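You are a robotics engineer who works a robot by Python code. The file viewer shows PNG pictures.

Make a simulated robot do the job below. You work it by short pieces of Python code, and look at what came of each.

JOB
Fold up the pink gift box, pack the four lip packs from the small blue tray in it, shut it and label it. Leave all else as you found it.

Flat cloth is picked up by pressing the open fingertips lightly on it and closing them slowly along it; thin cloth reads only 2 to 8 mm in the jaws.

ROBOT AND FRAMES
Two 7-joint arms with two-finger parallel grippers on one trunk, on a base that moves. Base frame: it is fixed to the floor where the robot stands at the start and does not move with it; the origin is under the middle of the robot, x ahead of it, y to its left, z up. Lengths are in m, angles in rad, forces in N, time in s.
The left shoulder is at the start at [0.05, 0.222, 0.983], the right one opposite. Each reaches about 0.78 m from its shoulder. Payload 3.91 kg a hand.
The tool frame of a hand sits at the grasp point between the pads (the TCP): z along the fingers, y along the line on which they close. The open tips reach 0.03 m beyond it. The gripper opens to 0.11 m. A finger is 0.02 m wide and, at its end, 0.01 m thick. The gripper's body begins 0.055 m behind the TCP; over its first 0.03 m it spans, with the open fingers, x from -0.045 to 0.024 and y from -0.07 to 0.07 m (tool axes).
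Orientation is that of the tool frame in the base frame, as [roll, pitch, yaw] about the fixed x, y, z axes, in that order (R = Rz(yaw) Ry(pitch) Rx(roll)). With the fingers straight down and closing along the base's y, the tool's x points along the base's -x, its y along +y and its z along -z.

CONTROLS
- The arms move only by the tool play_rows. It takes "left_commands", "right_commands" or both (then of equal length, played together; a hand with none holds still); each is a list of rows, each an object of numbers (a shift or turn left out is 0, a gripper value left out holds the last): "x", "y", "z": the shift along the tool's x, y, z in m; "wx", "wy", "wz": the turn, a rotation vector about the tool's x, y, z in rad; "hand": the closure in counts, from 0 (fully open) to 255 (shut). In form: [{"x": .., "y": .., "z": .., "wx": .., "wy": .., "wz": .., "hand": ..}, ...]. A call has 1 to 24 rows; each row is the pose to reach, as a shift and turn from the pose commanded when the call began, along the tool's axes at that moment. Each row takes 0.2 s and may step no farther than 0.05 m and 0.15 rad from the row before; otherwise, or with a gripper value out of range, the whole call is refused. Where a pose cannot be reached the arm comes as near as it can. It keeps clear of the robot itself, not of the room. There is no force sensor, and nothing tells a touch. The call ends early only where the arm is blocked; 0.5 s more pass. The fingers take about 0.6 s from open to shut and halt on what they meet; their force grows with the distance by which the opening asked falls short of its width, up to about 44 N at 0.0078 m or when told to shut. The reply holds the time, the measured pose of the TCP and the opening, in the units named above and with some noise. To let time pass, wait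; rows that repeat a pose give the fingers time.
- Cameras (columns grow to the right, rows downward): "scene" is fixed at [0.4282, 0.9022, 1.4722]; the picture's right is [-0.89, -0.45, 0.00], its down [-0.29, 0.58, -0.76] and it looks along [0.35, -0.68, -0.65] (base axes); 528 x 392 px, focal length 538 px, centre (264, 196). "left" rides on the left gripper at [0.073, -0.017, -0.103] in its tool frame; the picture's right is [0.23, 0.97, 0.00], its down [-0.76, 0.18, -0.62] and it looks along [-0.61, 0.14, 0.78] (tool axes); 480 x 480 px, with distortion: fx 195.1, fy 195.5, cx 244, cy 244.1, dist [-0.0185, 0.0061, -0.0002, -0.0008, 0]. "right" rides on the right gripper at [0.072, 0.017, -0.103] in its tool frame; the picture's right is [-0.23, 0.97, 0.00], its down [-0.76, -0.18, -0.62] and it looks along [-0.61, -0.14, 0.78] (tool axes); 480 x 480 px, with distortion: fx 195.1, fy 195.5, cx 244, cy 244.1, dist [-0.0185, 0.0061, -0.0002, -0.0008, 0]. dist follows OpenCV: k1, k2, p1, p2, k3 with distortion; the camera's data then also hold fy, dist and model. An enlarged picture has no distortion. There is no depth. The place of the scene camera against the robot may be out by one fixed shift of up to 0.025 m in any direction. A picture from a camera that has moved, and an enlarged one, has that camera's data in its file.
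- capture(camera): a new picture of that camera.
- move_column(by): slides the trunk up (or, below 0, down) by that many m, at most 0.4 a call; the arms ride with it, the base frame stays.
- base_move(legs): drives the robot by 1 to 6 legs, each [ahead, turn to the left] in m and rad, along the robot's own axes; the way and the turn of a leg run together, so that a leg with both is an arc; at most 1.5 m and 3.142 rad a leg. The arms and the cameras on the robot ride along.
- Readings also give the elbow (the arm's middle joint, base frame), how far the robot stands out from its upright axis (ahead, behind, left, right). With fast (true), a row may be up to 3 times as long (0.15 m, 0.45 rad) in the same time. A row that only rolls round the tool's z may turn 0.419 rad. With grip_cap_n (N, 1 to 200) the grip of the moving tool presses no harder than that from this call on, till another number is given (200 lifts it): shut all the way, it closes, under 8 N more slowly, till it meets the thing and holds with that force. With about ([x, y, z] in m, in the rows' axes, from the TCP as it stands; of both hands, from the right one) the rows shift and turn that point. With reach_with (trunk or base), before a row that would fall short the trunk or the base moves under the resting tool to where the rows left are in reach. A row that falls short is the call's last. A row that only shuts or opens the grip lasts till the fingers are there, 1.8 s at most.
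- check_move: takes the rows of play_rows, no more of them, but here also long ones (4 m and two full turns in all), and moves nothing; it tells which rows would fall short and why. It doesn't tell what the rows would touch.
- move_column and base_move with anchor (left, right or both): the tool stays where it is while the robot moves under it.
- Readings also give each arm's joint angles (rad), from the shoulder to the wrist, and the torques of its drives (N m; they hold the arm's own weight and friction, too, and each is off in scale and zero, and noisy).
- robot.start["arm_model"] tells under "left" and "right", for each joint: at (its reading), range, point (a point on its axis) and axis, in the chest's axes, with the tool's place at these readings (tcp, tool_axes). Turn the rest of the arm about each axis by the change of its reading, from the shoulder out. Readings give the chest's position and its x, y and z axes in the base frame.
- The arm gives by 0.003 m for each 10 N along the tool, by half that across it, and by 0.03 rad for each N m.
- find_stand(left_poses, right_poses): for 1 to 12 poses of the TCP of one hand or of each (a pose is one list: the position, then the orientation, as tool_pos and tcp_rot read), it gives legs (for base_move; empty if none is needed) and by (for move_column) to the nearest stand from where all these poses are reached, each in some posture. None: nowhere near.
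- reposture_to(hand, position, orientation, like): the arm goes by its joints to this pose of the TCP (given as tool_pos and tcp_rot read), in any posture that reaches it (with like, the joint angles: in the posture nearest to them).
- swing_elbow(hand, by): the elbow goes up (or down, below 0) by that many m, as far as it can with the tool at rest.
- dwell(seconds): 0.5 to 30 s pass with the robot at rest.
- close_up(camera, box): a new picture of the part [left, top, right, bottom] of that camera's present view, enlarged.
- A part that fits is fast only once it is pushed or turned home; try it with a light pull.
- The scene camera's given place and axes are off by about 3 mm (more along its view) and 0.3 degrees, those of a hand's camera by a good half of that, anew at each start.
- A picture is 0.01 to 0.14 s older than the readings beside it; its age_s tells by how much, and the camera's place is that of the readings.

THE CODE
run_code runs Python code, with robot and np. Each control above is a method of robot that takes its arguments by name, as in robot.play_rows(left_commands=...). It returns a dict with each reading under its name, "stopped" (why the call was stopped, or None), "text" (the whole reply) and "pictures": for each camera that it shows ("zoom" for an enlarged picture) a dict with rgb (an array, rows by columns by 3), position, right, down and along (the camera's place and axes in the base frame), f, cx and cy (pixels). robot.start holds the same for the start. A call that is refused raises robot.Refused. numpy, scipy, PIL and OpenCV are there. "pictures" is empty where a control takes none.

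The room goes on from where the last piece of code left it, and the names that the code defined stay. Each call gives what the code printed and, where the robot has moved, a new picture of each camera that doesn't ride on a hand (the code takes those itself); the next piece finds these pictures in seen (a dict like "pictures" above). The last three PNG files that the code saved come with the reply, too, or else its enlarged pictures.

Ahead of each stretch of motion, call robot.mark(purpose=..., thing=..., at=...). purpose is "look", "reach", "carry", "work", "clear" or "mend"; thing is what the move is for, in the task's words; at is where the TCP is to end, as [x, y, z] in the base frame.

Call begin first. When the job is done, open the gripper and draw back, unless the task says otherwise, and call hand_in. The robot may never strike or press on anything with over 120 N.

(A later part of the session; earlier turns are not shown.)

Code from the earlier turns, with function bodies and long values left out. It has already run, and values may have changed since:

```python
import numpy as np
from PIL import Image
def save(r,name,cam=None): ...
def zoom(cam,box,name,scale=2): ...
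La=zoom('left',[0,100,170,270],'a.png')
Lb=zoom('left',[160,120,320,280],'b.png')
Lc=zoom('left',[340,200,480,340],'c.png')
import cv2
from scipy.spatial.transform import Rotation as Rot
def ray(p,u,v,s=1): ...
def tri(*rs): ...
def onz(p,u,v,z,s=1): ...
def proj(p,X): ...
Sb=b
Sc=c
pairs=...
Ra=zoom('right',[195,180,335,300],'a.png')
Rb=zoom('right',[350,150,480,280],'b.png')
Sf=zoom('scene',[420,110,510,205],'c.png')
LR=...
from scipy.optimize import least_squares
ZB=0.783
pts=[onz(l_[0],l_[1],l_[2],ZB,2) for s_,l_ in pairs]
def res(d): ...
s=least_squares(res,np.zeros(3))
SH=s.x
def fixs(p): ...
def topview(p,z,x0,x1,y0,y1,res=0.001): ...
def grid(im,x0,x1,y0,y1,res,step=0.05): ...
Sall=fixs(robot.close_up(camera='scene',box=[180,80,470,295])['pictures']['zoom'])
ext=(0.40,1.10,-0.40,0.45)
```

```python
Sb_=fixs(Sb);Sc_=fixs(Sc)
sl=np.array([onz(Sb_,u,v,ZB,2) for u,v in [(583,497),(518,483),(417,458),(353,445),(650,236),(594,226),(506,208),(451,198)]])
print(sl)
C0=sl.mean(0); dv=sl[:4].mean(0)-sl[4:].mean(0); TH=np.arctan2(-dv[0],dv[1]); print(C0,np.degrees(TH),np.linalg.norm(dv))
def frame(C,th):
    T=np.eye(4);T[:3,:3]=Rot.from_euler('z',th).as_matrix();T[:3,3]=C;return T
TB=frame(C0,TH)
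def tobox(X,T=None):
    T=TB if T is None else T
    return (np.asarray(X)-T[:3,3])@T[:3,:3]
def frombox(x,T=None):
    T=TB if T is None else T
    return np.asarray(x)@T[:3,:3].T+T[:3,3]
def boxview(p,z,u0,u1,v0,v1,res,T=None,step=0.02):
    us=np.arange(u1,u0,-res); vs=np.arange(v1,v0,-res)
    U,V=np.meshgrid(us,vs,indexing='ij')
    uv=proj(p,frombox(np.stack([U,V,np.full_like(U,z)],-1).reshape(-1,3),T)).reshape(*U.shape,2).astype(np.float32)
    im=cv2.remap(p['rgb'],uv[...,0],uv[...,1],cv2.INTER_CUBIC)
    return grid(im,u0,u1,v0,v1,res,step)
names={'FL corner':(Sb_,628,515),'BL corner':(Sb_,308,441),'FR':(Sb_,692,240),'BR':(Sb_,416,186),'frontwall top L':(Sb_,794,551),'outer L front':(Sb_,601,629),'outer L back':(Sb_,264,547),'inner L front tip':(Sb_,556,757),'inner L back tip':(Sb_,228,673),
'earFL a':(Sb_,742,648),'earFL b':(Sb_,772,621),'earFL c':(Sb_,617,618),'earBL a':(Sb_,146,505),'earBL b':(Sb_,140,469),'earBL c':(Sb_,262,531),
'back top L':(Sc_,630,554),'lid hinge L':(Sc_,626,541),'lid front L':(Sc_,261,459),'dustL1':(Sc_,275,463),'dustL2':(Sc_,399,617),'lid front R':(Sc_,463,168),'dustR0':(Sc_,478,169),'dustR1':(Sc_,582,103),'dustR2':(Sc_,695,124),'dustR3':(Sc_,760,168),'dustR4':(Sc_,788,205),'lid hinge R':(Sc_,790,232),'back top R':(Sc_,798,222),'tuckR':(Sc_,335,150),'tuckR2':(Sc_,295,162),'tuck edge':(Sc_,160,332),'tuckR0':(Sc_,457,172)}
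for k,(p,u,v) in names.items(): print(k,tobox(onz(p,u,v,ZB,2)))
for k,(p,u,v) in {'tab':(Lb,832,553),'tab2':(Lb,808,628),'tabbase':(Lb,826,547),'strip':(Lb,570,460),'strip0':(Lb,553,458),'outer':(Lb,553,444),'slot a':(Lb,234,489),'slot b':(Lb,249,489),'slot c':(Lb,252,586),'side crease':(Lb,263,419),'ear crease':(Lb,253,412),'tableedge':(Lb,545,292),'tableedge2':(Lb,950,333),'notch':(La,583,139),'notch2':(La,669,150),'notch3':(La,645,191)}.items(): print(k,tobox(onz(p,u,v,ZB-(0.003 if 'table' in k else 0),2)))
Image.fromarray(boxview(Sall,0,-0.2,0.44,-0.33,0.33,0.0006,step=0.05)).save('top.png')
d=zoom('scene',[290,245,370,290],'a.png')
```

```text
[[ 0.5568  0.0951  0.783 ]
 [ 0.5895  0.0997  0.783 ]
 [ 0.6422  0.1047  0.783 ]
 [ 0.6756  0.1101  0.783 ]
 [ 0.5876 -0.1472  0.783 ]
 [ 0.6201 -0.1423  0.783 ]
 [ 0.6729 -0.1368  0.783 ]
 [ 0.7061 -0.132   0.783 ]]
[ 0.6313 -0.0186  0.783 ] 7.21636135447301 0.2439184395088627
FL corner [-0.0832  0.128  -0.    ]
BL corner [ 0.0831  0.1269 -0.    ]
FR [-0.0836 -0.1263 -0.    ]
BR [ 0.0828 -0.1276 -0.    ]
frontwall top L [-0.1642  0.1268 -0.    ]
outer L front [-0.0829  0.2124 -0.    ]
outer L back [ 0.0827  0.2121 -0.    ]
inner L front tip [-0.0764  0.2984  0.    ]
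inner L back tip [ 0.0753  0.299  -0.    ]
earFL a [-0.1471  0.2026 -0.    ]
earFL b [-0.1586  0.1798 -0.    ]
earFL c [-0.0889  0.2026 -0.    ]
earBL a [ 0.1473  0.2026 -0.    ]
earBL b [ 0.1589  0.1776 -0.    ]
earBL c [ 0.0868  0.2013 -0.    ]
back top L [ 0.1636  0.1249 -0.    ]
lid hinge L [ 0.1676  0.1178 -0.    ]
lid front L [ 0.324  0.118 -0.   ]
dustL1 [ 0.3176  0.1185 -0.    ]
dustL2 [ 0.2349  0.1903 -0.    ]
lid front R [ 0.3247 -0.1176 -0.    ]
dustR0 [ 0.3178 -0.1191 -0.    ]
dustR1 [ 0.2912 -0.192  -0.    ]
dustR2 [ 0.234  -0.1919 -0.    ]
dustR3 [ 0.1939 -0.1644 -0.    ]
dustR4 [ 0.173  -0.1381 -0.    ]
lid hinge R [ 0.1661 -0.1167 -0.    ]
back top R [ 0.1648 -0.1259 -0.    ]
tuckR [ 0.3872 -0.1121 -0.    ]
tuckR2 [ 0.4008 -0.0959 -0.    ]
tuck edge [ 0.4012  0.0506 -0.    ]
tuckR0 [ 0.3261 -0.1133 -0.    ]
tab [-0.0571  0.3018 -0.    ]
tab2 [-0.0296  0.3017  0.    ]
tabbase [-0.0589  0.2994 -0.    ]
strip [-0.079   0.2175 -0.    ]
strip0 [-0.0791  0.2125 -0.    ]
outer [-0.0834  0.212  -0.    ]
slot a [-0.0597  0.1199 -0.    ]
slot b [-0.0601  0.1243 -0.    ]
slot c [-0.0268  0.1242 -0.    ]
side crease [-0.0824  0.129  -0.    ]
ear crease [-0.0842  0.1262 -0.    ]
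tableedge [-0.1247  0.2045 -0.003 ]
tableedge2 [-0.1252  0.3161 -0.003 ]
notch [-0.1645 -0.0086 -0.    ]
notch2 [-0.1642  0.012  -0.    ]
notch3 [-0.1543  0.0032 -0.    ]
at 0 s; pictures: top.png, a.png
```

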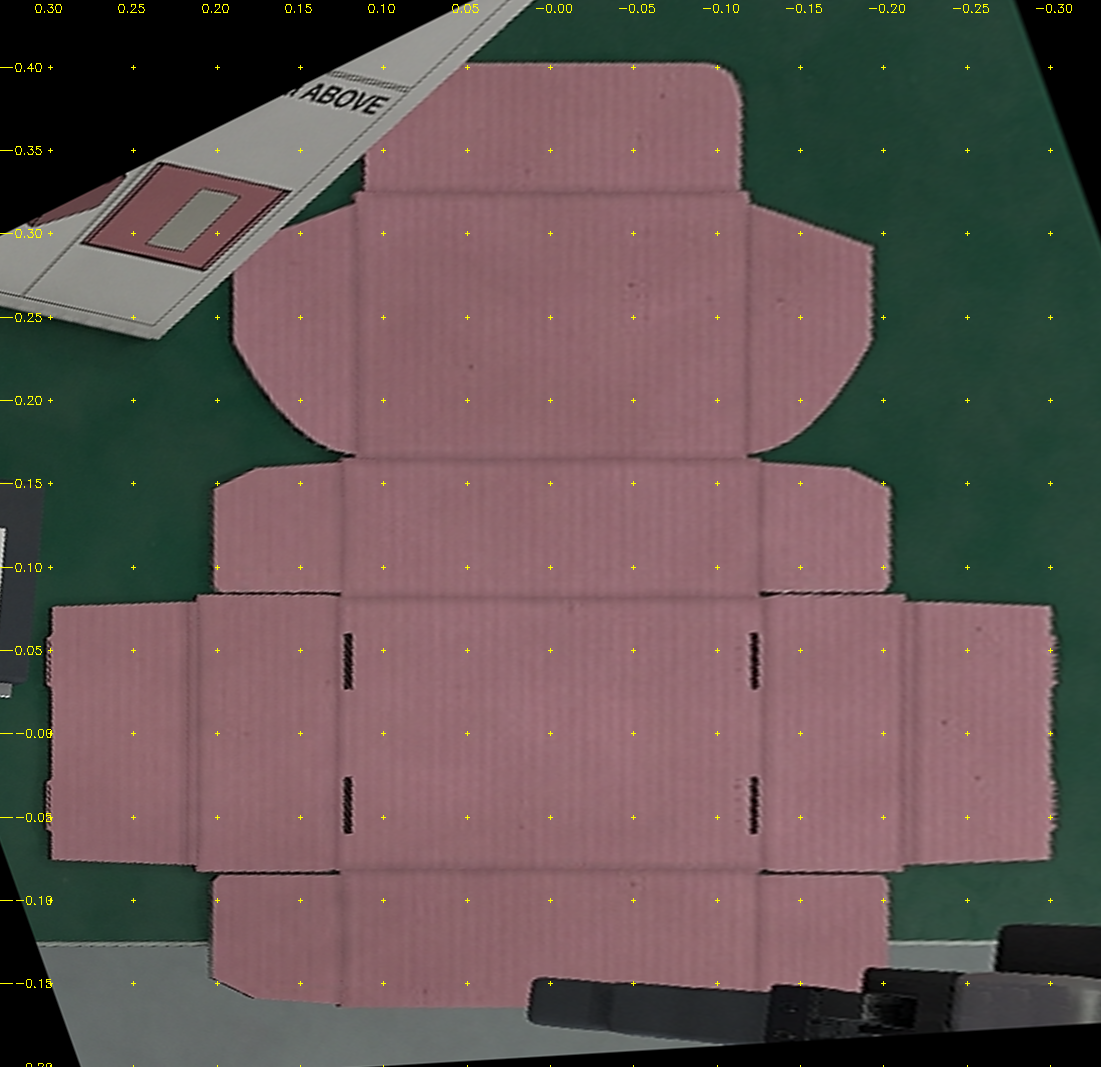

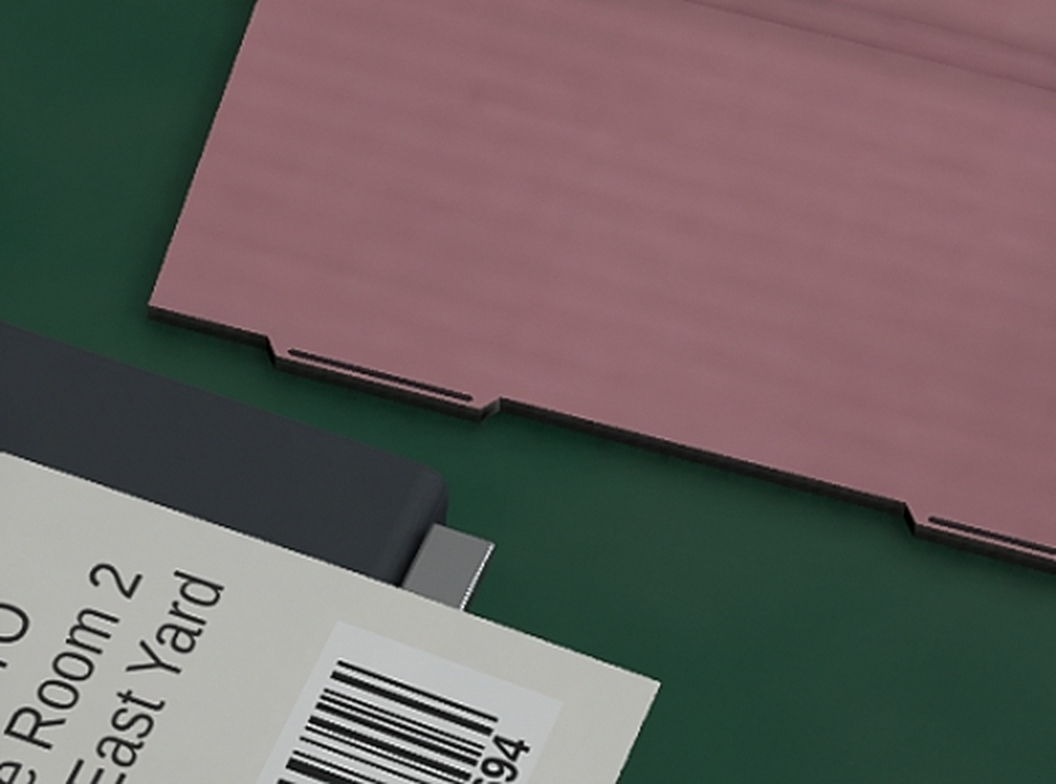

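```python
Sp=fixs(zoom('scene',[215,240,365,365],'a.png'))
St=fixs(zoom('scene',[130,300,350,392],'b.png'))
Lp=zoom('left',[300,220,420,340],'c.png')
```

```text
at 0 s; pictures: a.png, b.png, c.png
```

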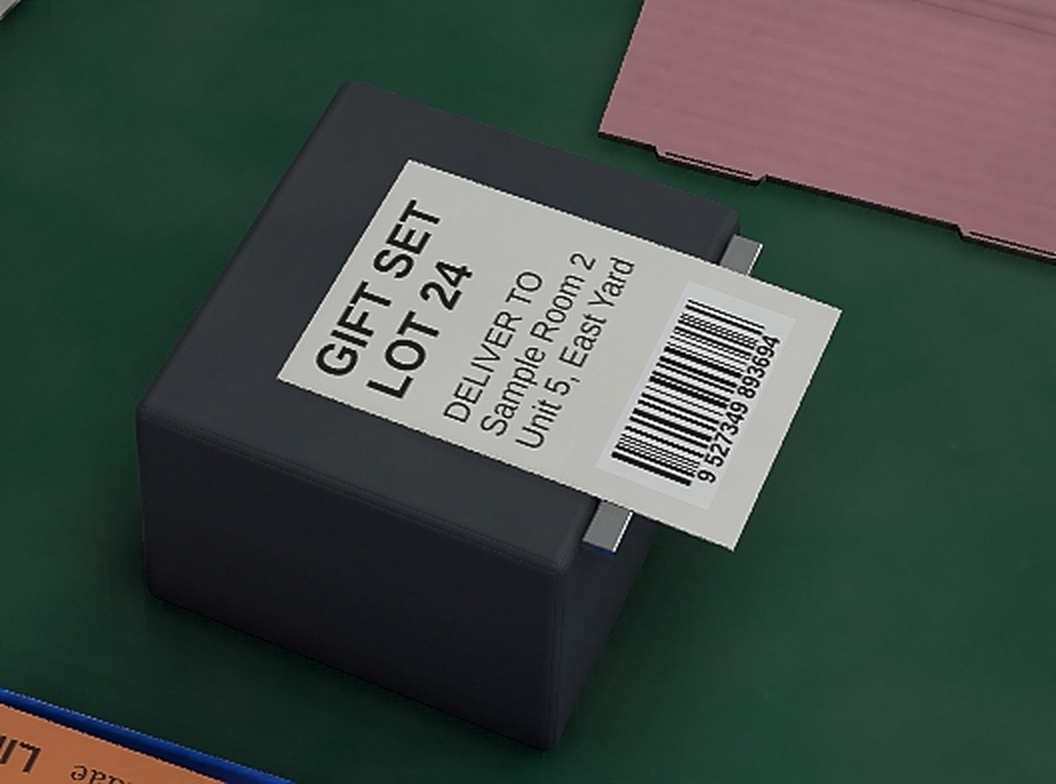

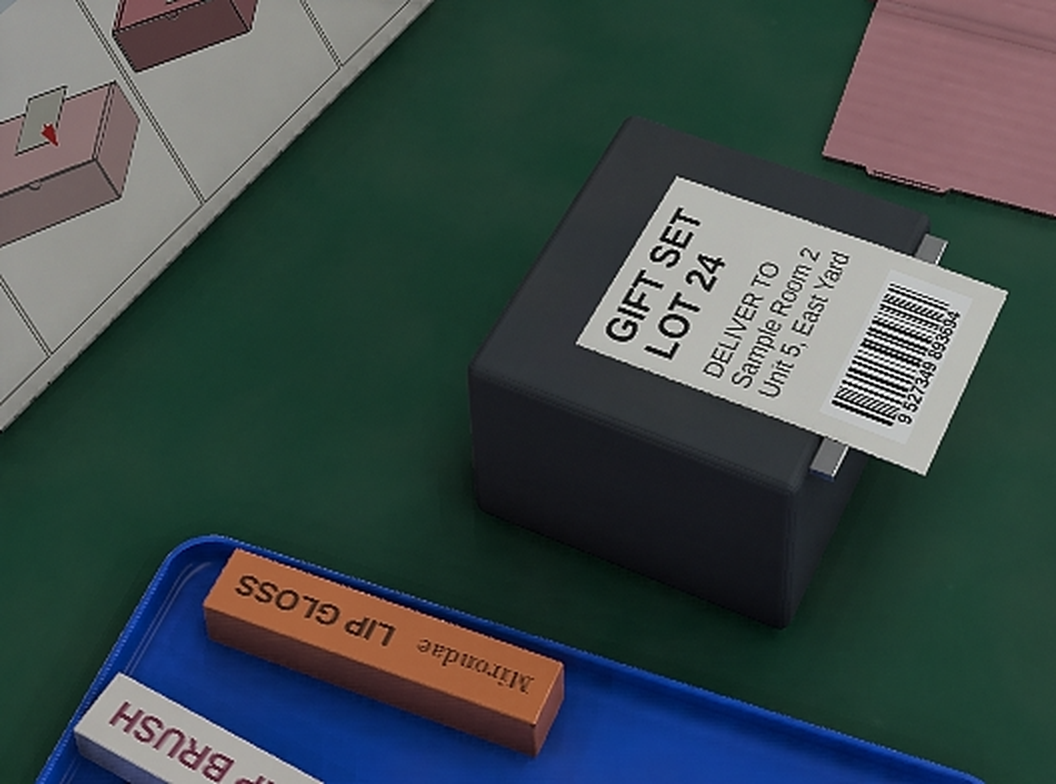

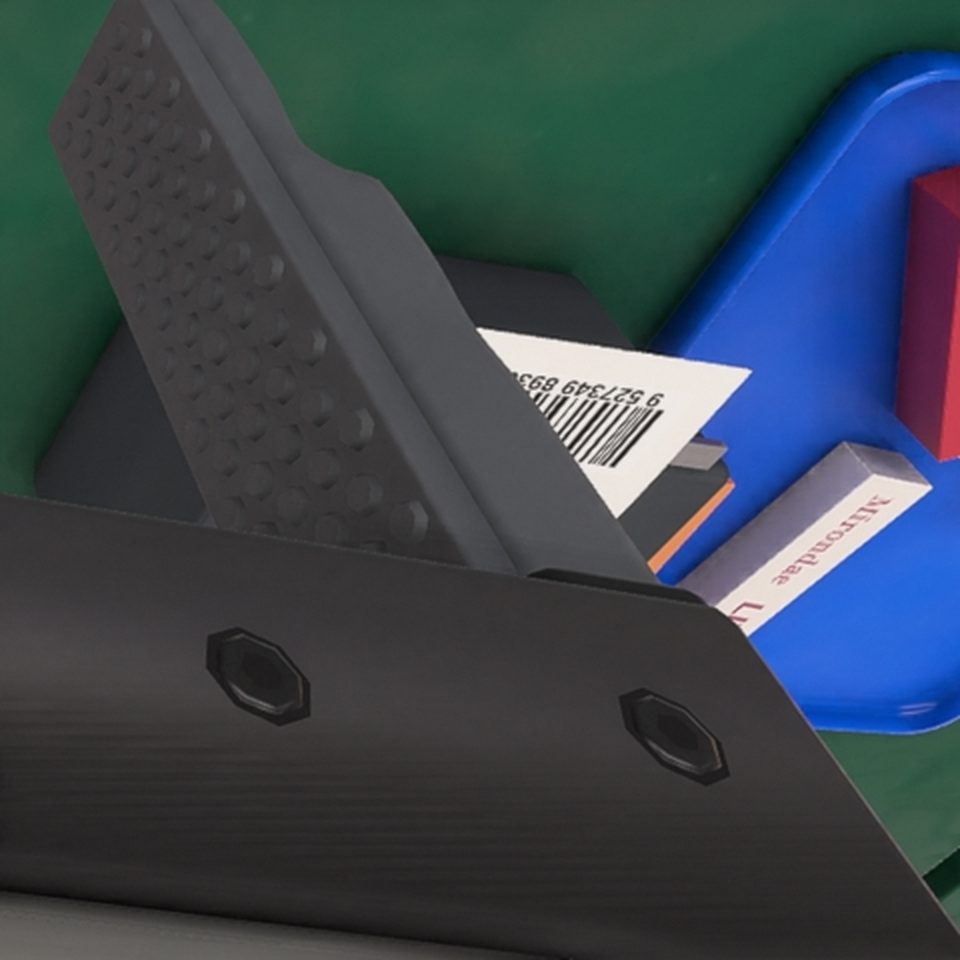

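```python
ZT=0.781
X,e=tri(ray(Sp,734,550,2),ray(Lp,752,371,2)); print('label corner',X,e,tobox(X)); ZL=X[2]
lab=np.array([onz(Sp,u,v,ZL,2) for u,v in [(734,550),(842,310),(410,159),(277,378)]]); print(lab,tobox(lab),np.linalg.norm(lab-np.roll(lab,1,0),axis=1))
pr=np.array([onz(Sp,u,v,ZL-0.001,2) for u,v in [(560,572),(740,208),(347,80),(137,410)]]); print('printer',pr,tobox(pr))
print('printer foot',onz(Sp,552,750,ZT,2),onz(Sp,148,595,ZT,2))
print('gloss',tri(ray(St,535,725,2),ray(Lp,734,485,2)))
S0=fixs(robot.capture(camera='scene')['pictures']['scene'])
for nm,(u,v) in {'board foot R':(231,217),'board foot L':(61,387)}.items(): X=onz(S0,u,v,ZT);print(nm,X,tobox(X))
# board top right corner: assume same v as foot
for z in (0.95,1.0,1.05): X=onz(S0,153,75,z);print(z,X,tobox(X))
for nm,(u,v) in {'tray a':(515,182),'tray b':(520,763),'tint':(590,267),'tint2':(497,495),'pal1':(568,548),'pal2':(877,283),'brush':(452,516),'tableend':(525,890)}.items(): X=onz(Lc,u,v,ZT+0.005,2);print(nm,X,tobox(X))
for nm,(u,v) in {'far table end1':(218,57),'far table end2':(446,96)}.items(): X=onz(S0,u,v,ZT);print(nm,X,tobox(X))
```

```text
label corner [0.5661 0.4525 0.854 ] [np.float64(0.0001499592588956209), np.float64(0.0001499592588956386)] [-0.0055  0.4756  0.071 ]
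[[0.566  0.4526 0.854 ]
 [0.5691 0.3764 0.854 ]
 [0.6834 0.3797 0.854 ]
 [0.6806 0.4561 0.854 ]] [[-0.0056  0.4757  0.071 ]
 [-0.0122  0.3997  0.071 ]
 [ 0.1017  0.3886  0.071 ]
 [ 0.1085  0.4648  0.071 ]] [0.1147 0.0763 0.1144 0.0765]
printer [[0.5987 0.4751 0.853 ]
 [0.6035 0.3565 0.853 ]
 [0.7105 0.3617 0.853 ]
 [0.7058 0.4786 0.853 ]] [[0.0297 0.4938 0.07  ]
 [0.0195 0.3756 0.07  ]
 [0.1263 0.3673 0.07  ]
 [0.1363 0.4839 0.07  ]]
printer foot [0.5985 0.4737 0.781 ] [0.706  0.4792 0.781 ]
gloss (array([0.6462, 0.5485, 0.8014]), [np.float64(0.00025524608987349703), np.float64(0.0002552460898734891)])
board foot R [0.8375 0.2422 0.781 ] [ 0.2373  0.2328 -0.002 ]
board foot L [0.8766 0.6651 0.781 ] [ 0.3292  0.6474 -0.002 ]
0.95 [1.1043 0.09   0.95  ] [0.4828 0.0483 0.167 ]
1.0 [1.0417 0.1654 1.    ] [0.4302 0.131  0.217 ]
1.05 [0.9791 0.2409 1.05  ] [0.3775 0.2137 0.267 ]
tray a [0.5123 0.5037 0.786 ] [-0.0525  0.5331  0.003 ]
tray b [0.7612 0.7311 0.786 ] [0.223  0.7274 0.003 ]
tint [0.5329 0.5487 0.786 ] [-0.0264  0.5752  0.003 ]
tint2 [0.6232 0.5965 0.786 ] [0.0692 0.6113 0.003 ]
pal1 [0.6408 0.6423 0.786 ] [0.0924 0.6544 0.003 ]
pal2 [0.5182 0.6379 0.786 ] [-0.0298  0.6655  0.003 ]
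brush [0.6359 0.5892 0.786 ] [0.0809 0.6024 0.003 ]
tableend [0.8518 0.816  0.786 ] [0.3235 0.8003 0.003 ]
far table end1 [ 1.2124 -0.3415  0.781 ] [ 0.5359 -0.3933 -0.002 ]
far table end2 [ 0.5693 -0.4152  0.781 ] [-0.1114 -0.3857 -0.002 ]
at 0 s; pictures: none, as the robot has not moved
```

```python
AM=robot.start['arm_model']
def fk(hand,q,full=False):
    m=AM[hand]; T=np.eye(4); pts=[]; axs=[]
    for i in range(7):
        a=np.array(m['axis'][i],float); a/=np.linalg.norm(a); p=np.array(m['point'][i],float)
        pts.append(T[:3,:3]@p+T[:3,3]); axs.append(T[:3,:3]@a)
        R=Rot.from_rotvec(a*(q[i]-m['at'][i])).as_matrix(); E=np.eye(4);E[:3,:3]=R;E[:3,3]=p-R@p
        T=T@E
    T0=np.eye(4);T0[:3,:3]=Rot.from_matrix(np.array(m['tool_axes']).T).as_matrix();T0[:3,3]=m['tcp']
    return (T@T0,np.array(pts),np.array(axs)) if full else T@T0
def ik(hand,Tw,chest,q0,iters=80,wnull=0.05):
    Tt=np.linalg.inv(chest)@Tw; q=np.array(q0,float); rg=np.array(AM[hand]['range']); mid=rg.mean(1); half=(rg[:,1]-rg[:,0])/2
    for it in range(iters):
        T,P,A=fk(hand,q,True)
        e=np.r_[Tt[:3,3]-T[:3,3],0.3*Rot.from_matrix(Tt[:3,:3]@T[:3,:3].T).as_rotvec()]
        J=np.vstack([np.cross(A,T[:3,3]-P).T,0.3*A.T])
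        n=(q-mid)/half; w=1/(1+50*np.clip(np.abs(n)-0.85,0,1)**1*20)
        g=-wnull*np.sign(n)*np.clip(np.abs(n)-0.7,0,1)*3
        Ji=J.T@np.linalg.inv(J@J.T+1e-4*np.eye(6))
        dq=Ji@e+(np.eye(7)-Ji@J)@g*(it<iters-15)
        s=np.abs(dq).max(); dq*=min(1,0.2/max(s,1e-9))
        q=np.clip(q+dq,rg[:,0]+0.01,rg[:,1]-0.01)
    T,P,A=fk(hand,q,True)
    err=(np.linalg.norm(Tt[:3,3]-T[:3,3]),np.linalg.norm(Rot.from_matrix(Tt[:3,:3]@T[:3,:3].T).as_rotvec()))
    return q,err,(P@chest[:3,:3].T+chest[:3,3])
def mk(pos,z,x):
    z=np.array(z,float);z/=np.linalg.norm(z);x=np.array(x,float);x-=z*(x@z);x/=np.linalg.norm(x)
    T=np.eye(4);T[:3,:3]=np.c_[x,np.cross(z,x),z];T[:3,3]=pos;return T
def interp(A,B,t):
    T=np.eye(4);T[:3,3]=A[:3,3]*(1-t)+B[:3,3]*t
    T[:3,:3]=Rot.from_rotvec(t*Rot.from_matrix(B[:3,:3]@A[:3,:3].T).as_rotvec()).as_matrix()@A[:3,:3];return T
def pose_of(r,h):
    T=np.eye(4);T[:3,:3]=Rot.from_euler('xyz',r[h+'_tcp_rot']).as_matrix();T[:3,3]=r[h+'_tool_pos'];return T
def front_pinch(a,v=0.06,r=0.076,cam=-1,du=0,dw=0.001):
    a=np.radians(a); d=np.array([-np.cos(a),0,np.sin(a)])
    return mk(np.array([-0.083+du,v,dw])+r*d,-d,[0,cam,0])
st=robot.start
for dx,dz in [(0.17,0.1),(0.17,0.2),(0.12,0.15)]:
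    ch=frame([dx,0,0.9835+dz],0); q=st['left_joint angles']; print('---',dx,dz)
    A=pose_of(st,'left'); A[0,3]+=dx; A[2,3]+=dz; B=TB@front_pinch(0,r=0.12)
    for t in np.linspace(0,1,12): q,err,P=ik('left',interp(A,B,t),ch,q,30)
    for a in (0,30,60,90,110,130):
        q,err,P=ik('left',TB@front_pinch(a),ch,q); print(a,q,np.round(err,3),'elbow',P[3],'wrist',P[5])
```

```text
--- 0.17 0.1
0 [ 1.3062 -0.3914 -2.5556  1.8802 -2.4683  1.9971  1.479 ] [0.059 0.465] elbow [0.4771 0.0985 0.9966] wrist [ 0.2977 -0.0187  0.8031]
30 [ 1.736  -0.344  -2.3382  2.2387 -2.3135  1.8561  1.3225] [0. 0.] elbow [0.4938 0.1083 1.1151] wrist [0.3129 0.0016 0.917 ]
60 [ 1.7803  0.1692 -1.9993  2.2448 -2.0789  1.4639  0.7211] [0. 0.] elbow [0.5116 0.2544 1.137 ] wrist [0.4095 0.0138 1.0144]
90 [ 1.6956  0.3619 -1.8174  1.8888 -1.5214  1.343   0.062 ] [0. 0.] elbow [0.5036 0.3095 1.1142] wrist [0.5415 0.0305 1.05  ]
110 [ 1.6328  0.3136 -1.8176  1.5194 -1.1584  1.4458 -0.314 ] [0. 0.] elbow [0.5088 0.2956 1.0966] wrist [0.6317 0.042  1.034 ]
130 [ 1.552   0.1519 -1.9127  1.0369 -0.836   1.6779 -0.641 ] [0. 0.] elbow [0.5168 0.2486 1.0712] wrist [0.7111 0.052  0.9878]
--- 0.17 0.2
0 [ 0.9358 -0.3854 -2.5556  1.495  -2.8523  1.9971  1.2063] [0.066 0.402] elbow [0.4288 0.1001 1.009 ] wrist [ 0.2709 -0.062   0.8296]
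30 [ 1.3395 -0.2724 -2.5167  1.9655 -2.6325  1.8953  1.2166] [0. 0.] elbow [0.4922 0.1309 1.1028] wrist [0.3129 0.0016 0.917 ]
60 [ 1.4857  0.1406 -2.1464  2.0902 -2.3888  1.4536  0.7443] [0. 0.] elbow [0.515  0.2473 1.1474] wrist [0.4095 0.0138 1.0144]
90 [ 1.4235  0.3404 -1.8522  1.791  -1.7866  1.2831  0.057 ] [0. 0.] elbow [0.503  0.3035 1.1359] wrist [0.5415 0.0305 1.05  ]
110 [ 1.3568  0.2839 -1.7673  1.4001 -1.3971  1.3989 -0.3619] [0. 0.] elbow [0.5037 0.2868 1.1179] wrist [0.6317 0.042  1.034 ]
130 [ 1.3097  0.0619 -1.8693  0.7957 -1.017   1.6391 -0.77  ] [0. 0.] elbow [0.5066 0.2216 1.1009] wrist [0.7111 0.052  0.9878]
--- 0.12 0.15
0 [ 1.1682 -0.3494 -2.5556  1.653  -2.8523  1.9971  1.1762] [0.053 0.288] elbow [0.4173 0.11   1.0101] wrist [ 0.2695 -0.0388  0.8116]
30 [ 1.563  -0.1974 -2.4239  2.0405 -2.5668  1.7762  1.137 ] [0. 0.] elbow [0.4591 0.151  1.1162] wrist [0.3129 0.0016 0.917 ]
60 [ 1.6038  0.2233 -2.032   2.0465 -2.2438  1.4026  0.554 ] [0. 0.] elbow [0.4643 0.2707 1.1343] wrist [0.4095 0.0138 1.0144]
90 [ 1.5488  0.32   -1.8171  1.6527 -1.6135  1.3203 -0.1041] [0. 0.] elbow [0.4584 0.2974 1.1223] wrist [0.5415 0.0305 1.05  ]
110 [ 1.5057  0.2079 -1.8193  1.2025 -1.2205  1.4651 -0.506 ] [0. 0.] elbow [0.4642 0.2647 1.1094] wrist [0.6317 0.042  1.034 ]
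130 [ 1.3465 -0.1669 -1.8528  0.2714 -1.0206  1.8858 -0.9924] [0. 0.] elbow [0.4518 0.1539 1.0635] wrist [0.7111 0.052  0.9878]
at 0 s; pictures: none, as the robot has not moved
```

```python
def front_pinch(a,v=0.06,rt=0.048,b=30,cam=-1,du=0,dw=0.001):
    a=np.radians(a); b=np.radians(b); d=np.array([-np.cos(a),0,np.sin(a)])
    z=-d*np.cos(b)+np.array([0,-1,0])*np.sin(b)
    tip=np.array([-0.083+du,v,dw])+rt*d
    return mk(tip-0.03*z,z,[0,cam,0])
for b in (30,45):
  for dx,dz in [(0.0,0.0),(0.08,0.0),(0.15,0.0),(0.15,0.1),(0.15,-0.1)]:
    ch=frame([dx,0,0.9835+dz],0); q=st['left_joint angles']; print('---',b,dx,dz)
    A=pose_of(st,'left'); A[0,3]+=dx; A[2,3]+=dz; B=TB@front_pinch(0,rt=0.1,b=b)
    for t in np.linspace(0,1,10): q,err,P=ik('left',interp(A,B,t),ch,q,25)
    for a in (0,45,90,125):
        q,err,P=ik('left',TB@front_pinch(a,b=b),ch,q); print(a,np.round(q,2),np.round(err,3),'elbow',np.round(P[3],2),'wrist',np.round(P[5],2))
```

```text
--- 30 0.0 0.0
0 [-0.18 -0.27 -0.24  2.07 -2.72  0.48 -2.26] [0. 0.] elbow [0.02 0.14 0.7 ] wrist [0.29 0.11 0.78]
45 [ 0.7   0.36 -0.68  2.09 -2.64  1.45 -0.7 ] [0. 0.] elbow [0.24 0.31 0.78] wrist [0.36 0.12 0.95]
90 [ 1.24  0.33 -0.85  1.33 -1.75  1.62 -0.61] [0. 0.] elbow [0.32 0.31 0.9 ] wrist [0.53 0.14 1.02]
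125 [ 1.53 -0.05 -0.9   0.13 -1.52  1.91 -0.97] [0.023 0.038] elbow [0.35 0.19 0.98] wrist [0.63 0.16 0.98]
--- 30 0.08 0.0
0 [ 1.97 -0.39 -2.56  2.32 -2.85  1.96  1.54] [0.054 0.272] elbow [0.39 0.1  1.07] wrist [0.26 0.05 0.82]
45 [ 1.93  0.64 -2.07  2.38 -2.59  0.98  0.53] [0. 0.] elbow [0.37 0.39 1.06] wrist [0.36 0.12 0.95]
90 [ 1.88  0.63 -1.84  1.74 -1.11  0.96 -0.46] [0. 0.] elbow [0.37 0.38 1.05] wrist [0.53 0.14 1.02]
125 [ 1.68  0.34 -1.82  0.96 -0.59  1.53 -0.74] [0. 0.] elbow [0.42 0.3  1.01] wrist [0.66 0.16 0.98]
--- 30 0.15 0.0
0 [ 1.81 -0.39 -2.56  2.44 -2.85  2.    1.47] [0.038 0.354] elbow [0.47 0.1  1.03] wrist [0.28 0.07 0.81]
45 [ 1.97  0.58 -2.08  2.5  -2.64  1.19  0.72] [0.044 0.11 ] elbow [0.44 0.37 1.07] wrist [0.39 0.11 0.95]
90 [ 1.93  0.73 -1.85  2.04 -1.23  0.91 -0.23] [0. 0.] elbow [0.42 0.41 1.06] wrist [0.53 0.14 1.02]
125 [ 1.69  0.55 -1.76  1.43 -0.67  1.34 -0.55] [0. 0.] elbow [0.46 0.36 1.01] wrist [0.66 0.16 0.98]
--- 30 0.15 0.1
0 [ 1.49 -0.39 -2.56  2.14 -2.85  2.    1.47] [0.062 0.518] elbow [0.47 0.1  1.04] wrist [0.27 0.02 0.85]
45 [ 1.67  0.46 -2.31  2.48 -2.85  1.28  0.85] [0.04  0.223] elbow [0.47 0.34 1.1 ] wrist [0.36 0.12 0.96]
90 [ 1.73  0.7  -1.97  2.03 -1.49  0.73 -0.19] [0. 0.] elbow [0.44 0.4  1.11] wrist [0.53 0.14 1.02]
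125 [ 1.49  0.52 -1.8   1.37 -0.77  1.24 -0.68] [0. 0.] elbow [0.47 0.35 1.06] wrist [0.66 0.16 0.98]
--- 30 0.15 -0.1
0 [ 2.31 -0.39 -2.5   2.5  -2.79  2.    1.5 ] [0.05  0.149] elbow [0.41 0.1  1.05] wrist [0.33 0.08 0.78]
45 [ 2.37  0.65 -1.93  2.5  -2.09  1.    0.55] [0.028 0.071] elbow [0.38 0.39 1.06] wrist [0.38 0.12 0.96]
90 [ 2.17  0.7  -1.8   1.93 -0.94  1.06 -0.3 ] [0. 0.] elbow [0.4  0.4  1.01] wrist [0.53 0.14 1.02]
125 [ 1.92  0.52 -1.81  1.38 -0.49  1.46 -0.5 ] [0. 0.] elbow [0.45 0.35 0.97] wrist [0.66 0.16 0.98]
--- 45 0.0 0.0
0 [-0.01  0.13 -0.31  2.04 -2.36  0.5  -2.16] [0. 0.] elbow [0.07 0.25 0.69] wrist [0.32 0.16 0.78]
45 [ 0.47  0.21 -0.34  2.05 -2.44  1.35 -1.12] [0. 0.] elbow [0.2  0.28 0.73] wrist [0.38 0.17 0.93]
90 [ 1.    0.31 -0.55  1.4  -1.8   1.58 -0.72] [0. 0.] elbow [0.3  0.3  0.84] wrist [0.52 0.18 0.99]
125 [ 1.46  0.   -0.67  0.14 -1.55  1.82 -0.98] [0.002 0.003] elbow [0.35 0.21 0.97] wrist [0.64 0.2  0.95]
--- 45 0.08 0.0
0 [-0.31  0.09 -0.3   2.27 -2.38  0.51 -2.27] [0. 0.] elbow [0.06 0.24 0.69] wrist [0.32 0.16 0.78]
45 [ 0.29  0.23 -0.36  2.36 -2.52  1.44 -1.02] [0. 0.] elbow [0.23 0.28 0.71] wrist [0.38 0.17 0.93]
90 [ 0.86  0.45 -0.56  1.81 -1.75  1.57 -0.49] [0. 0.] elbow [0.35 0.34 0.82] wrist [0.52 0.18 0.99]
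125 [ 1.15  0.42 -0.89  1.18 -1.2   1.61 -0.48] [0. 0.] elbow [0.39 0.33 0.88] wrist [0.64 0.2  0.95]
--- 45 0.15 0.0
0 [-0.57  0.17 -0.36  2.43 -2.39  0.39 -2.35] [0. 0.] elbow [0.06 0.26 0.72] wrist [0.32 0.16 0.78]
45 [ 0.12  0.25 -0.4   2.5  -2.62  1.5  -0.96] [0.036 0.101] elbow [0.25 0.29 0.7 ] wrist [0.4  0.16 0.91]
90 [ 0.75  0.54 -0.54  2.11 -1.74  1.55 -0.31] [0. 0.] elbow [0.39 0.37 0.81] wrist [0.52 0.18 0.99]
125 [ 0.99  0.56 -0.82  1.59 -1.21  1.53 -0.29] [0. 0.] elbow [0.42 0.37 0.85] wrist [0.64 0.2  0.95]
--- 45 0.15 0.1
0 [-0.4   0.49 -0.62  2.09 -2.24 -0.13 -2.35] [0. 0.] elbow [0.11 0.35 0.83] wrist [0.32 0.16 0.78]
45 [-0.3   0.03 -0.26  2.42 -2.65  1.22 -1.49] [0. 0.] elbow [0.13 0.23 0.79] wrist [0.38 0.17 0.93]
90 [ 0.4   0.4  -0.43  2.05 -2.    1.56 -0.6 ] [0. 0.] elbow [0.32 0.33 0.83] wrist [0.52 0.18 0.99]
125 [ 0.75  0.47 -0.72  1.49 -1.41  1.55 -0.48] [0. 0.] elbow [0.4  0.35 0.9 ] wrist [0.64 0.2  0.95]
--- 45 0.15 -0.1
0 [ 2.46 -0.39 -2.56  2.5  -2.85  2.    1.84] [0.086 0.486] elbow [0.38 0.1  1.08] wrist [0.35 0.09 0.8 ]
45 [ 2.23  0.93 -1.99  2.5  -2.33  0.73  0.4 ] [0.049 0.111] elbow [0.36 0.45 1.  ] wrist [0.41 0.17 0.94]
90 [ 2.1   0.87 -1.82  2.04 -0.9   0.83 -0.44] [0. 0.] elbow [0.38 0.44 0.98] wrist [0.52 0.18 0.99]
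125 [ 1.86  0.71 -1.77  1.57 -0.44  1.21 -0.53] [0. 0.] elbow [0.43 0.4  0.95] wrist [0.64 0.2  0.95]
at 0 s; pictures: none, as the robot has not moved
```

```python
H=('left','right')
cmd={}; last={}
def read(n=4):
    rs=[robot.capture(camera='left') for _ in range(n)]
    out={}
    for h in H:
        Ts=[pose_of(r,h) for r in rs]; T=np.eye(4); T[:3,3]=np.mean([t[:3,3] for t in Ts],0); T[:3,:3]=Rot.from_matrix([t[:3,:3] for t in Ts]).mean().as_matrix(); out[h]=T
    last['r']=rs[-1]
    return out
def sync(hands=H):
    m=read()
    for h in hands: cmd[h]=m[h]
def dist(A,B): return np.linalg.norm(A[:3,3]-B[:3,3]),np.linalg.norm(Rot.from_matrix(A[:3,:3].T@B[:3,:3]).as_rotvec())
def seg(A,B,v=0.04,w=0.14,n=None):
    d,a=dist(A,B); n=n or max(1,int(np.ceil(max(d/v,a/w)-1e-9)))
    return [interp(A,B,(i+1)/n) for i in range(n)]
def path(A,wps,v=0.04,w=0.14):
    out=[]
    for wp in wps:
        if isinstance(wp,tuple): B,vv=wp
        else: B,vv=wp,v
        out+=seg(A,B,vv,w); A=B
    return out
def rows_of(A,Ts,gs):
    rows=[]
    for T,g in zip(Ts,gs):
        D=np.linalg.inv(A)@T; rv=Rot.from_matrix(D[:3,:3]).as_rotvec()
        r=dict(x=float(D[0,3]),y=float(D[1,3]),z=float(D[2,3]),wx=float(rv[0]),wy=float(rv[1]),wz=float(rv[2]))
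        if g is not None: r['hand']=float(g)
        rows.append(r)
    return rows
def cnt(wd): return float(np.clip(255*(1-wd/0.11),0,255))
def chunks(Ts,A):
    n=len(Ts); k=int(np.ceil(n/24)); m=int(np.ceil(n/k)); return [(i,min(n,i+m)) for i in range(0,n,m)]
def status(r=None):
    r=r or last['r']
    for h in H:
        T=pose_of(r,h); e=(T[:3,3]-cmd[h][:3,3])@TB[:3,:3]*1000
        print(h,'tcp(box)',np.round(tobox(T[:3,3]),4),'err mm',np.round(e,1),'rot err',round(dist(T,cmd[h])[1],3),'grip',r[h+'_grip_width'],'q',np.round(r[h+'_joint angles'],2),'elbow',r[h+'_elbow'])
    print('t',r['time_s'],'chest',r['chest position'],'stopped',r['stopped'])
def play(L=None,R=None,gL=None,gR=None,**kw):
    P={'left':list(L) if L else None,'right':list(R) if R else None}; G={'left':gL or {},'right':gR or {}}
    n=max(len(p) for p in P.values() if p)
    for h in H:
        if P[h] is None and G[h]: P[h]=[cmd[h]]
        if P[h]: P[h]+= [P[h][-1]]*(n-len(P[h]))
    for i,j in chunks(range(n),None):
        args={h+'_commands':rows_of(cmd[h],P[h][i:j],[cnt(G[h][k]) if k in G[h] else None for k in range(i,j)]) for h in H if P[h]}
        r=robot.play_rows(**args,**kw); last['r']=r
        for h in H:
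            if P[h]: cmd[h]=P[h][j-1]
        if r['stopped'] or 'short' in r['text']:
            print('!!',i,j,r['text']); status(r); raise RuntimeError('stopped')
    return r
def check(L=None,R=None):
    P={'left':L,'right':R}; n=max(len(p) for p in P.values() if p); args={}
    for h in H:
        if P[h]:
            p=list(P[h])+[P[h][-1]]*(n-len(P[h])); idx=np.unique(np.linspace(0,n-1,min(n,24)).round().astype(int))
            args[h+'_commands']=rows_of(cmd[h],[p[k] for k in idx],[None]*len(idx))
    r=robot.check_move(**args); print(r['text']); return r
def mark(purpose,thing,T):
    robot.mark(purpose=purpose,thing=thing,at=[float(x) for x in (T[:3,3] if np.ndim(T)==2 else T)])
def tip(p,z,x,yoff=0.0,xoff=0.0):
    """pose (base frame) with the point (xoff,yoff,0.03) of the tool at p; p,z,x in the box frame"""
    T=mk([0,0,0],z,x); T[:3,3]=np.array(p,float)-T[:3,:3]@np.array([xoff,yoff,0.03]); return TB@T
mark('reach','pink gift box',np.array(st['left_tool_pos'])+[0.16,0,0.13])
r=robot.move_column(by=0.13); print(r['text'])
r=robot.base_move(legs=[[0.16,0.0]]); print(r['text'])
sync(); status()
Lw=save(robot.capture(camera='left'),'L.png'); Rw=save(robot.capture(camera='right'),'R.png')
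```

```text
time_s: 2.2
left_tool_pos: [0.4603, 0.1539, 1.1247]
left_tcp_rot: [-3.141, 0.0, -3.141]
left_grip_width: 0.1099
left_joint angles: [1.95, 0.56, -1.445, 1.457, -1.272, 1.923, -2.169]
left_joint torques: [10.49, -2.21, 6.62, -0.6, 0.16, 0.15, 0.0]
left_elbow: [0.2924, 0.3619, 1.2117]
right_tool_pos: [0.3808, -0.1363, 1.0797]
right_tcp_rot: [-3.142, 0.0, 3.141]
right_grip_width: 0.1098
right_joint angles: [1.662, 0.63, -1.129, 1.888, -1.328, 2.012, -1.81]
right_joint torques: [15.85, -0.32, 4.44, -0.77, 0.1, 0.03, 0.08]
right_elbow: [0.2994, -0.3831, 1.1433]
trunk travel left (down, up): [-0.355, 0.127]
robot x, y, heading: [0.0001, -0.004, -0.001]
stands out: [0.508, 0.293, 0.43, 0.451]
chest position: [-0.0002, -0.0002, 1.1104]
chest axes: [[1.0, 0.0, -0.0001], [0.0, 1.0, 0.0], [0.0001, 0.0, 1.0]]
time_s: 3.8
left_tool_pos: [0.6202, 0.154, 1.1271]
left_tcp_rot: [-3.141, 0.0, -3.141]
left_grip_width: 0.1099
left_joint angles: [1.951, 0.56, -1.445, 1.456, -1.272, 1.925, -2.171]
left_joint torques: [10.19, -0.89, 6.33, -0.4, 0.06, 0.06, 0.04]
left_elbow: [0.4507, 0.3657, 1.2125]
right_tool_pos: [0.5395, -0.137, 1.081]
right_tcp_rot: [-3.142, 0.0, -3.14]
right_grip_width: 0.1098
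right_joint angles: [1.662, 0.628, -1.129, 1.888, -1.326, 2.012, -1.81]
right_joint torques: [15.47, 0.26, 4.18, -0.41, -0.01, -0.01, 0.05]
right_elbow: [0.4598, -0.3803, 1.1437]
trunk travel left (down, up): [-0.354, 0.129]
robot x, y, heading: [0.1564, 0.0001, 0.004]
stands out: [0.508, 0.293, 0.43, 0.451]
chest position: [0.1605, 0.0002, 1.112]
chest axes: [[1.0, 0.0015, -0.0003], [-0.0015, 1.0, 0.0], [0.0003, 0.0, 1.0]]
Traceback (most recent call last):
  File "code14", line 71, in <module>
    sync(); status()
    ~~~~^^
  File "code14", line 12, in sync
    m=read()
  File "code14", line 8, in read
    Ts=[pose_of(r,h) for r in rs]; T=np.eye(4); T[:3,3]=np.mean([t[:3,3] for t in Ts],0); T[:3,:3]=Rot.from_matrix([t[:3,:3] for t in Ts]).mean().as_matrix(); out[h]=T
        ~~~~~~~^^^^^
  File "code12", line 34, in pose_of
    T=np.eye(4);T[:3,:3]=Rot.from_euler('xyz',r[h+'_tcp_rot']).as_matrix();T[:3,3]=r[h+'_tool_pos'];return T
                                              ~^^^^^^^^^^^^^^
KeyError: 'left_tcp_rot'
at 4 s; pictures: scene
```

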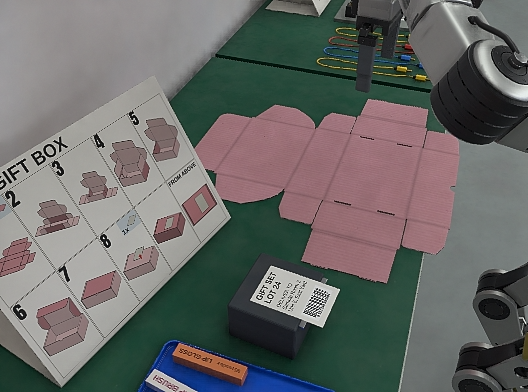

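```python
last['r']=r
c=robot.capture(camera='left'); print(c.keys(), c['text'])
Lw=save(c,'L.png'); Rw=save(robot.capture(camera='right'),'R.png')
for i in range(4):
    p=robot.capture(camera='left')['pictures']['left']; print(p['position'],p['along'],p['right'])
for h in H: cmd[h]=pose_of(r,h)
q=robot.check_move(left_commands=[dict(x=0.0)]); print(q)
```

```text
dict_keys(['stopped', 'text', 'taken', 'pictures']) taken
[0.5483 0.1363 1.229 ] [ 0.6074  0.1421 -0.7817] [-0.2292  0.9733 -0.0012]
[0.5483 0.1363 1.229 ] [ 0.6074  0.1421 -0.7817] [-0.2292  0.9733 -0.0012]
[0.5483 0.1363 1.229 ] [ 0.6074  0.1421 -0.7817] [-0.2292  0.9733 -0.0012]
[0.5483 0.1363 1.229 ] [ 0.6074  0.1421 -0.7817] [-0.2292  0.9733 -0.0012]
{'stopped': None, 'text': 'every row is in reach', 'every row is in reach': '', 'pictures': {}}
at 4 s; pictures: scene, L.png, R.png
```

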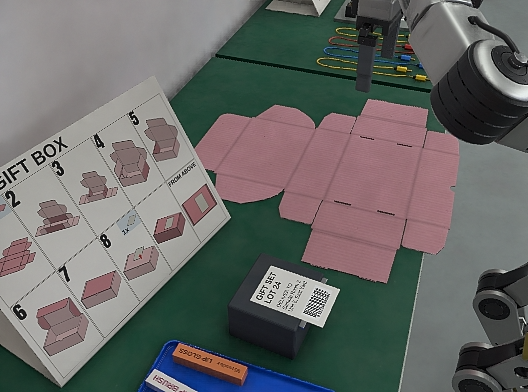

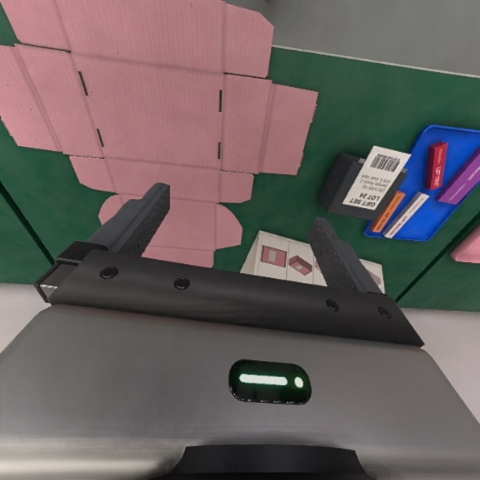

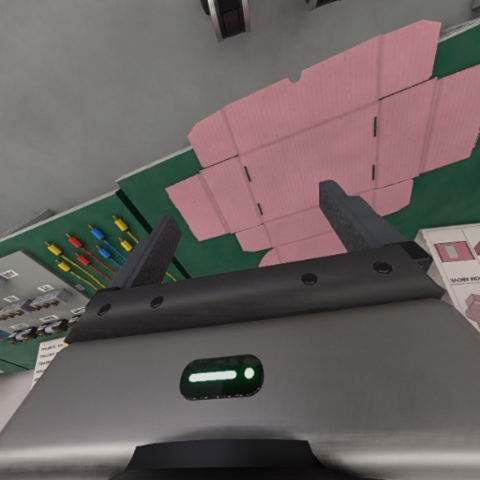

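```python
def sync(hands=H):
    for h in hands: cmd[h]=pose_of(last['r'],h)
def hinge(p,ax,deg):
    E=np.eye(4);R=Rot.from_rotvec(np.array(ax,float)*np.radians(deg)).as_matrix();E[:3,:3]=R;E[:3,3]=np.array(p)-R@np.array(p);return E
S=dict(front=0,back=0,lid=0,tuck=0,eFL=0,eFR=0,eBL=0,eBR=0,oL=0,oR=0,iL=0,iR=0,dL=0,dR=0)
def model(S):
    P={}
    def add(n,T,pts): pts=np.array([[a,b,0,1] for a,b in pts]); P[n]=(pts@T.T)[:,:3]
    I=np.eye(4)
    add('floor',I,[(-.083,-.128),(-.083,.128),(.083,.128),(.083,-.128)])
    F=hinge([-.083,0,0],[0,1,0],S['front']); B=hinge([.083,0,0],[0,-1,0],S['back'])
    add('front',F,[(-.083,-.1265),(-.1643,-.1265),(-.1643,-.0105),(-.154,0),(-.1643,.0105),(-.1643,.1265),(-.083,.1265)])
    add('back',B,[(.083,-.126),(.165,-.126),(.165,.126),(.083,.126)])
    Ld=B@hinge([.165,0,0],[0,-1,0],S['lid']); add('lid',Ld,[(.165,-.118),(.3245,-.118),(.3245,.118),(.165,.118)])
    add('tuck',Ld@hinge([.3245,0,0],[0,-1,0],S['tuck']),[(.3245,-.114),(.385,-.112),(.397,-.105),(.4012,-.093),(.4012,.093),(.397,.105),(.385,.112),(.3245,.114)])
    for s,c in ((1,'L'),(-1,'R')):
        for k in (-1,1): add('slot%s%d'%(c,k),I,[(k*.0268,s*.12),(k*.06,s*.12),(k*.06,s*.1243),(k*.0268,s*.1243)])
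        add('eF'+c,F@hinge([0,s*.126,0],[s,0,0],S['eF'+c]),[(-.085,s*.126),(-.086,s*.199),(-.089,s*.2026),(-.147,s*.2026),(-.1588,s*.179),(-.162,s*.126)])
        add('eB'+c,B@hinge([0,s*.126,0],[s,0,0],S['eB'+c]),[(.085,s*.126),(.086,s*.199),(.089,s*.2026),(.147,s*.2026),(.1588,s*.179),(.162,s*.126)])
        O=hinge([0,s*.1285,0],[s,0,0],S['o'+c]); add('o'+c,O,[(-.083,s*.1285),(-.083,s*.2122),(.083,s*.2122),(.083,s*.1285)])
        N=O@hinge([0,s*.2122,0],[s,0,0],S['i'+c]/2)@hinge([0,s*.2177,0],[s,0,0],S['i'+c]/2)
        add('i'+c,N,[(-.079,s*.2177),(-.076,s*.299),(-.059,s*.299),(-.057,s*.302),(-.03,s*.302),(-.028,s*.299),(.028,s*.299),(.03,s*.302),(.057,s*.302),(.059,s*.299),(.076,s*.299),(.079,s*.2177)])
        add('d'+c,Ld@hinge([0,s*.118,0],[s,0,0],S['d'+c]),[(.167,s*.118),(.173,s*.138),(.194,s*.1644),(.234,s*.1915),(.291,s*.192),(.318,s*.118)])
    return P
def overlay(p,S,T=None,scale=2,name=None,col=(0,255,255)):
    im=cv2.resize(p['rgb'],None,fx=scale,fy=scale,interpolation=cv2.INTER_CUBIC)
    if S is not None:
      for n,pts in model(S).items():
        pts=np.vstack([pts,pts[:1]]); d=np.vstack([np.linspace(a,b,8) for a,b in zip(pts[:-1],pts[1:])]); W=frombox(d,T)
        ok=(W-p['position'])@p['along']>0.02; uv=(proj(p,W)+0.5)*scale-0.5
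        for a,b,o1,o2 in zip(uv[:-1],uv[1:],ok[:-1],ok[1:]):
            if o1 and o2 and np.abs(a).max()<3000 and np.abs(b).max()<3000: cv2.line(im,tuple(np.round(a*4).astype(int)),tuple(np.round(b*4).astype(int)),col,1,cv2.LINE_AA,2)
    if name: Image.fromarray(im).save(name)
    return im
def cap(cam,box=None):
    p=robot.close_up(camera=cam,box=box)['pictures']['zoom'] if box else robot.capture(camera=cam)['pictures'][cam]
    return fixs(p) if cam=='scene' else p
L2=cap('left',[0,0,330,330]); R2=cap('right',[150,0,480,330])
overlay(L2,S,name='a.png'); overlay(R2,S,name='b.png')
Ltray=zoom('left',[320,105,480,265],'c.png')
```

```text
at 4 s; pictures: a.png, b.png, c.png
```

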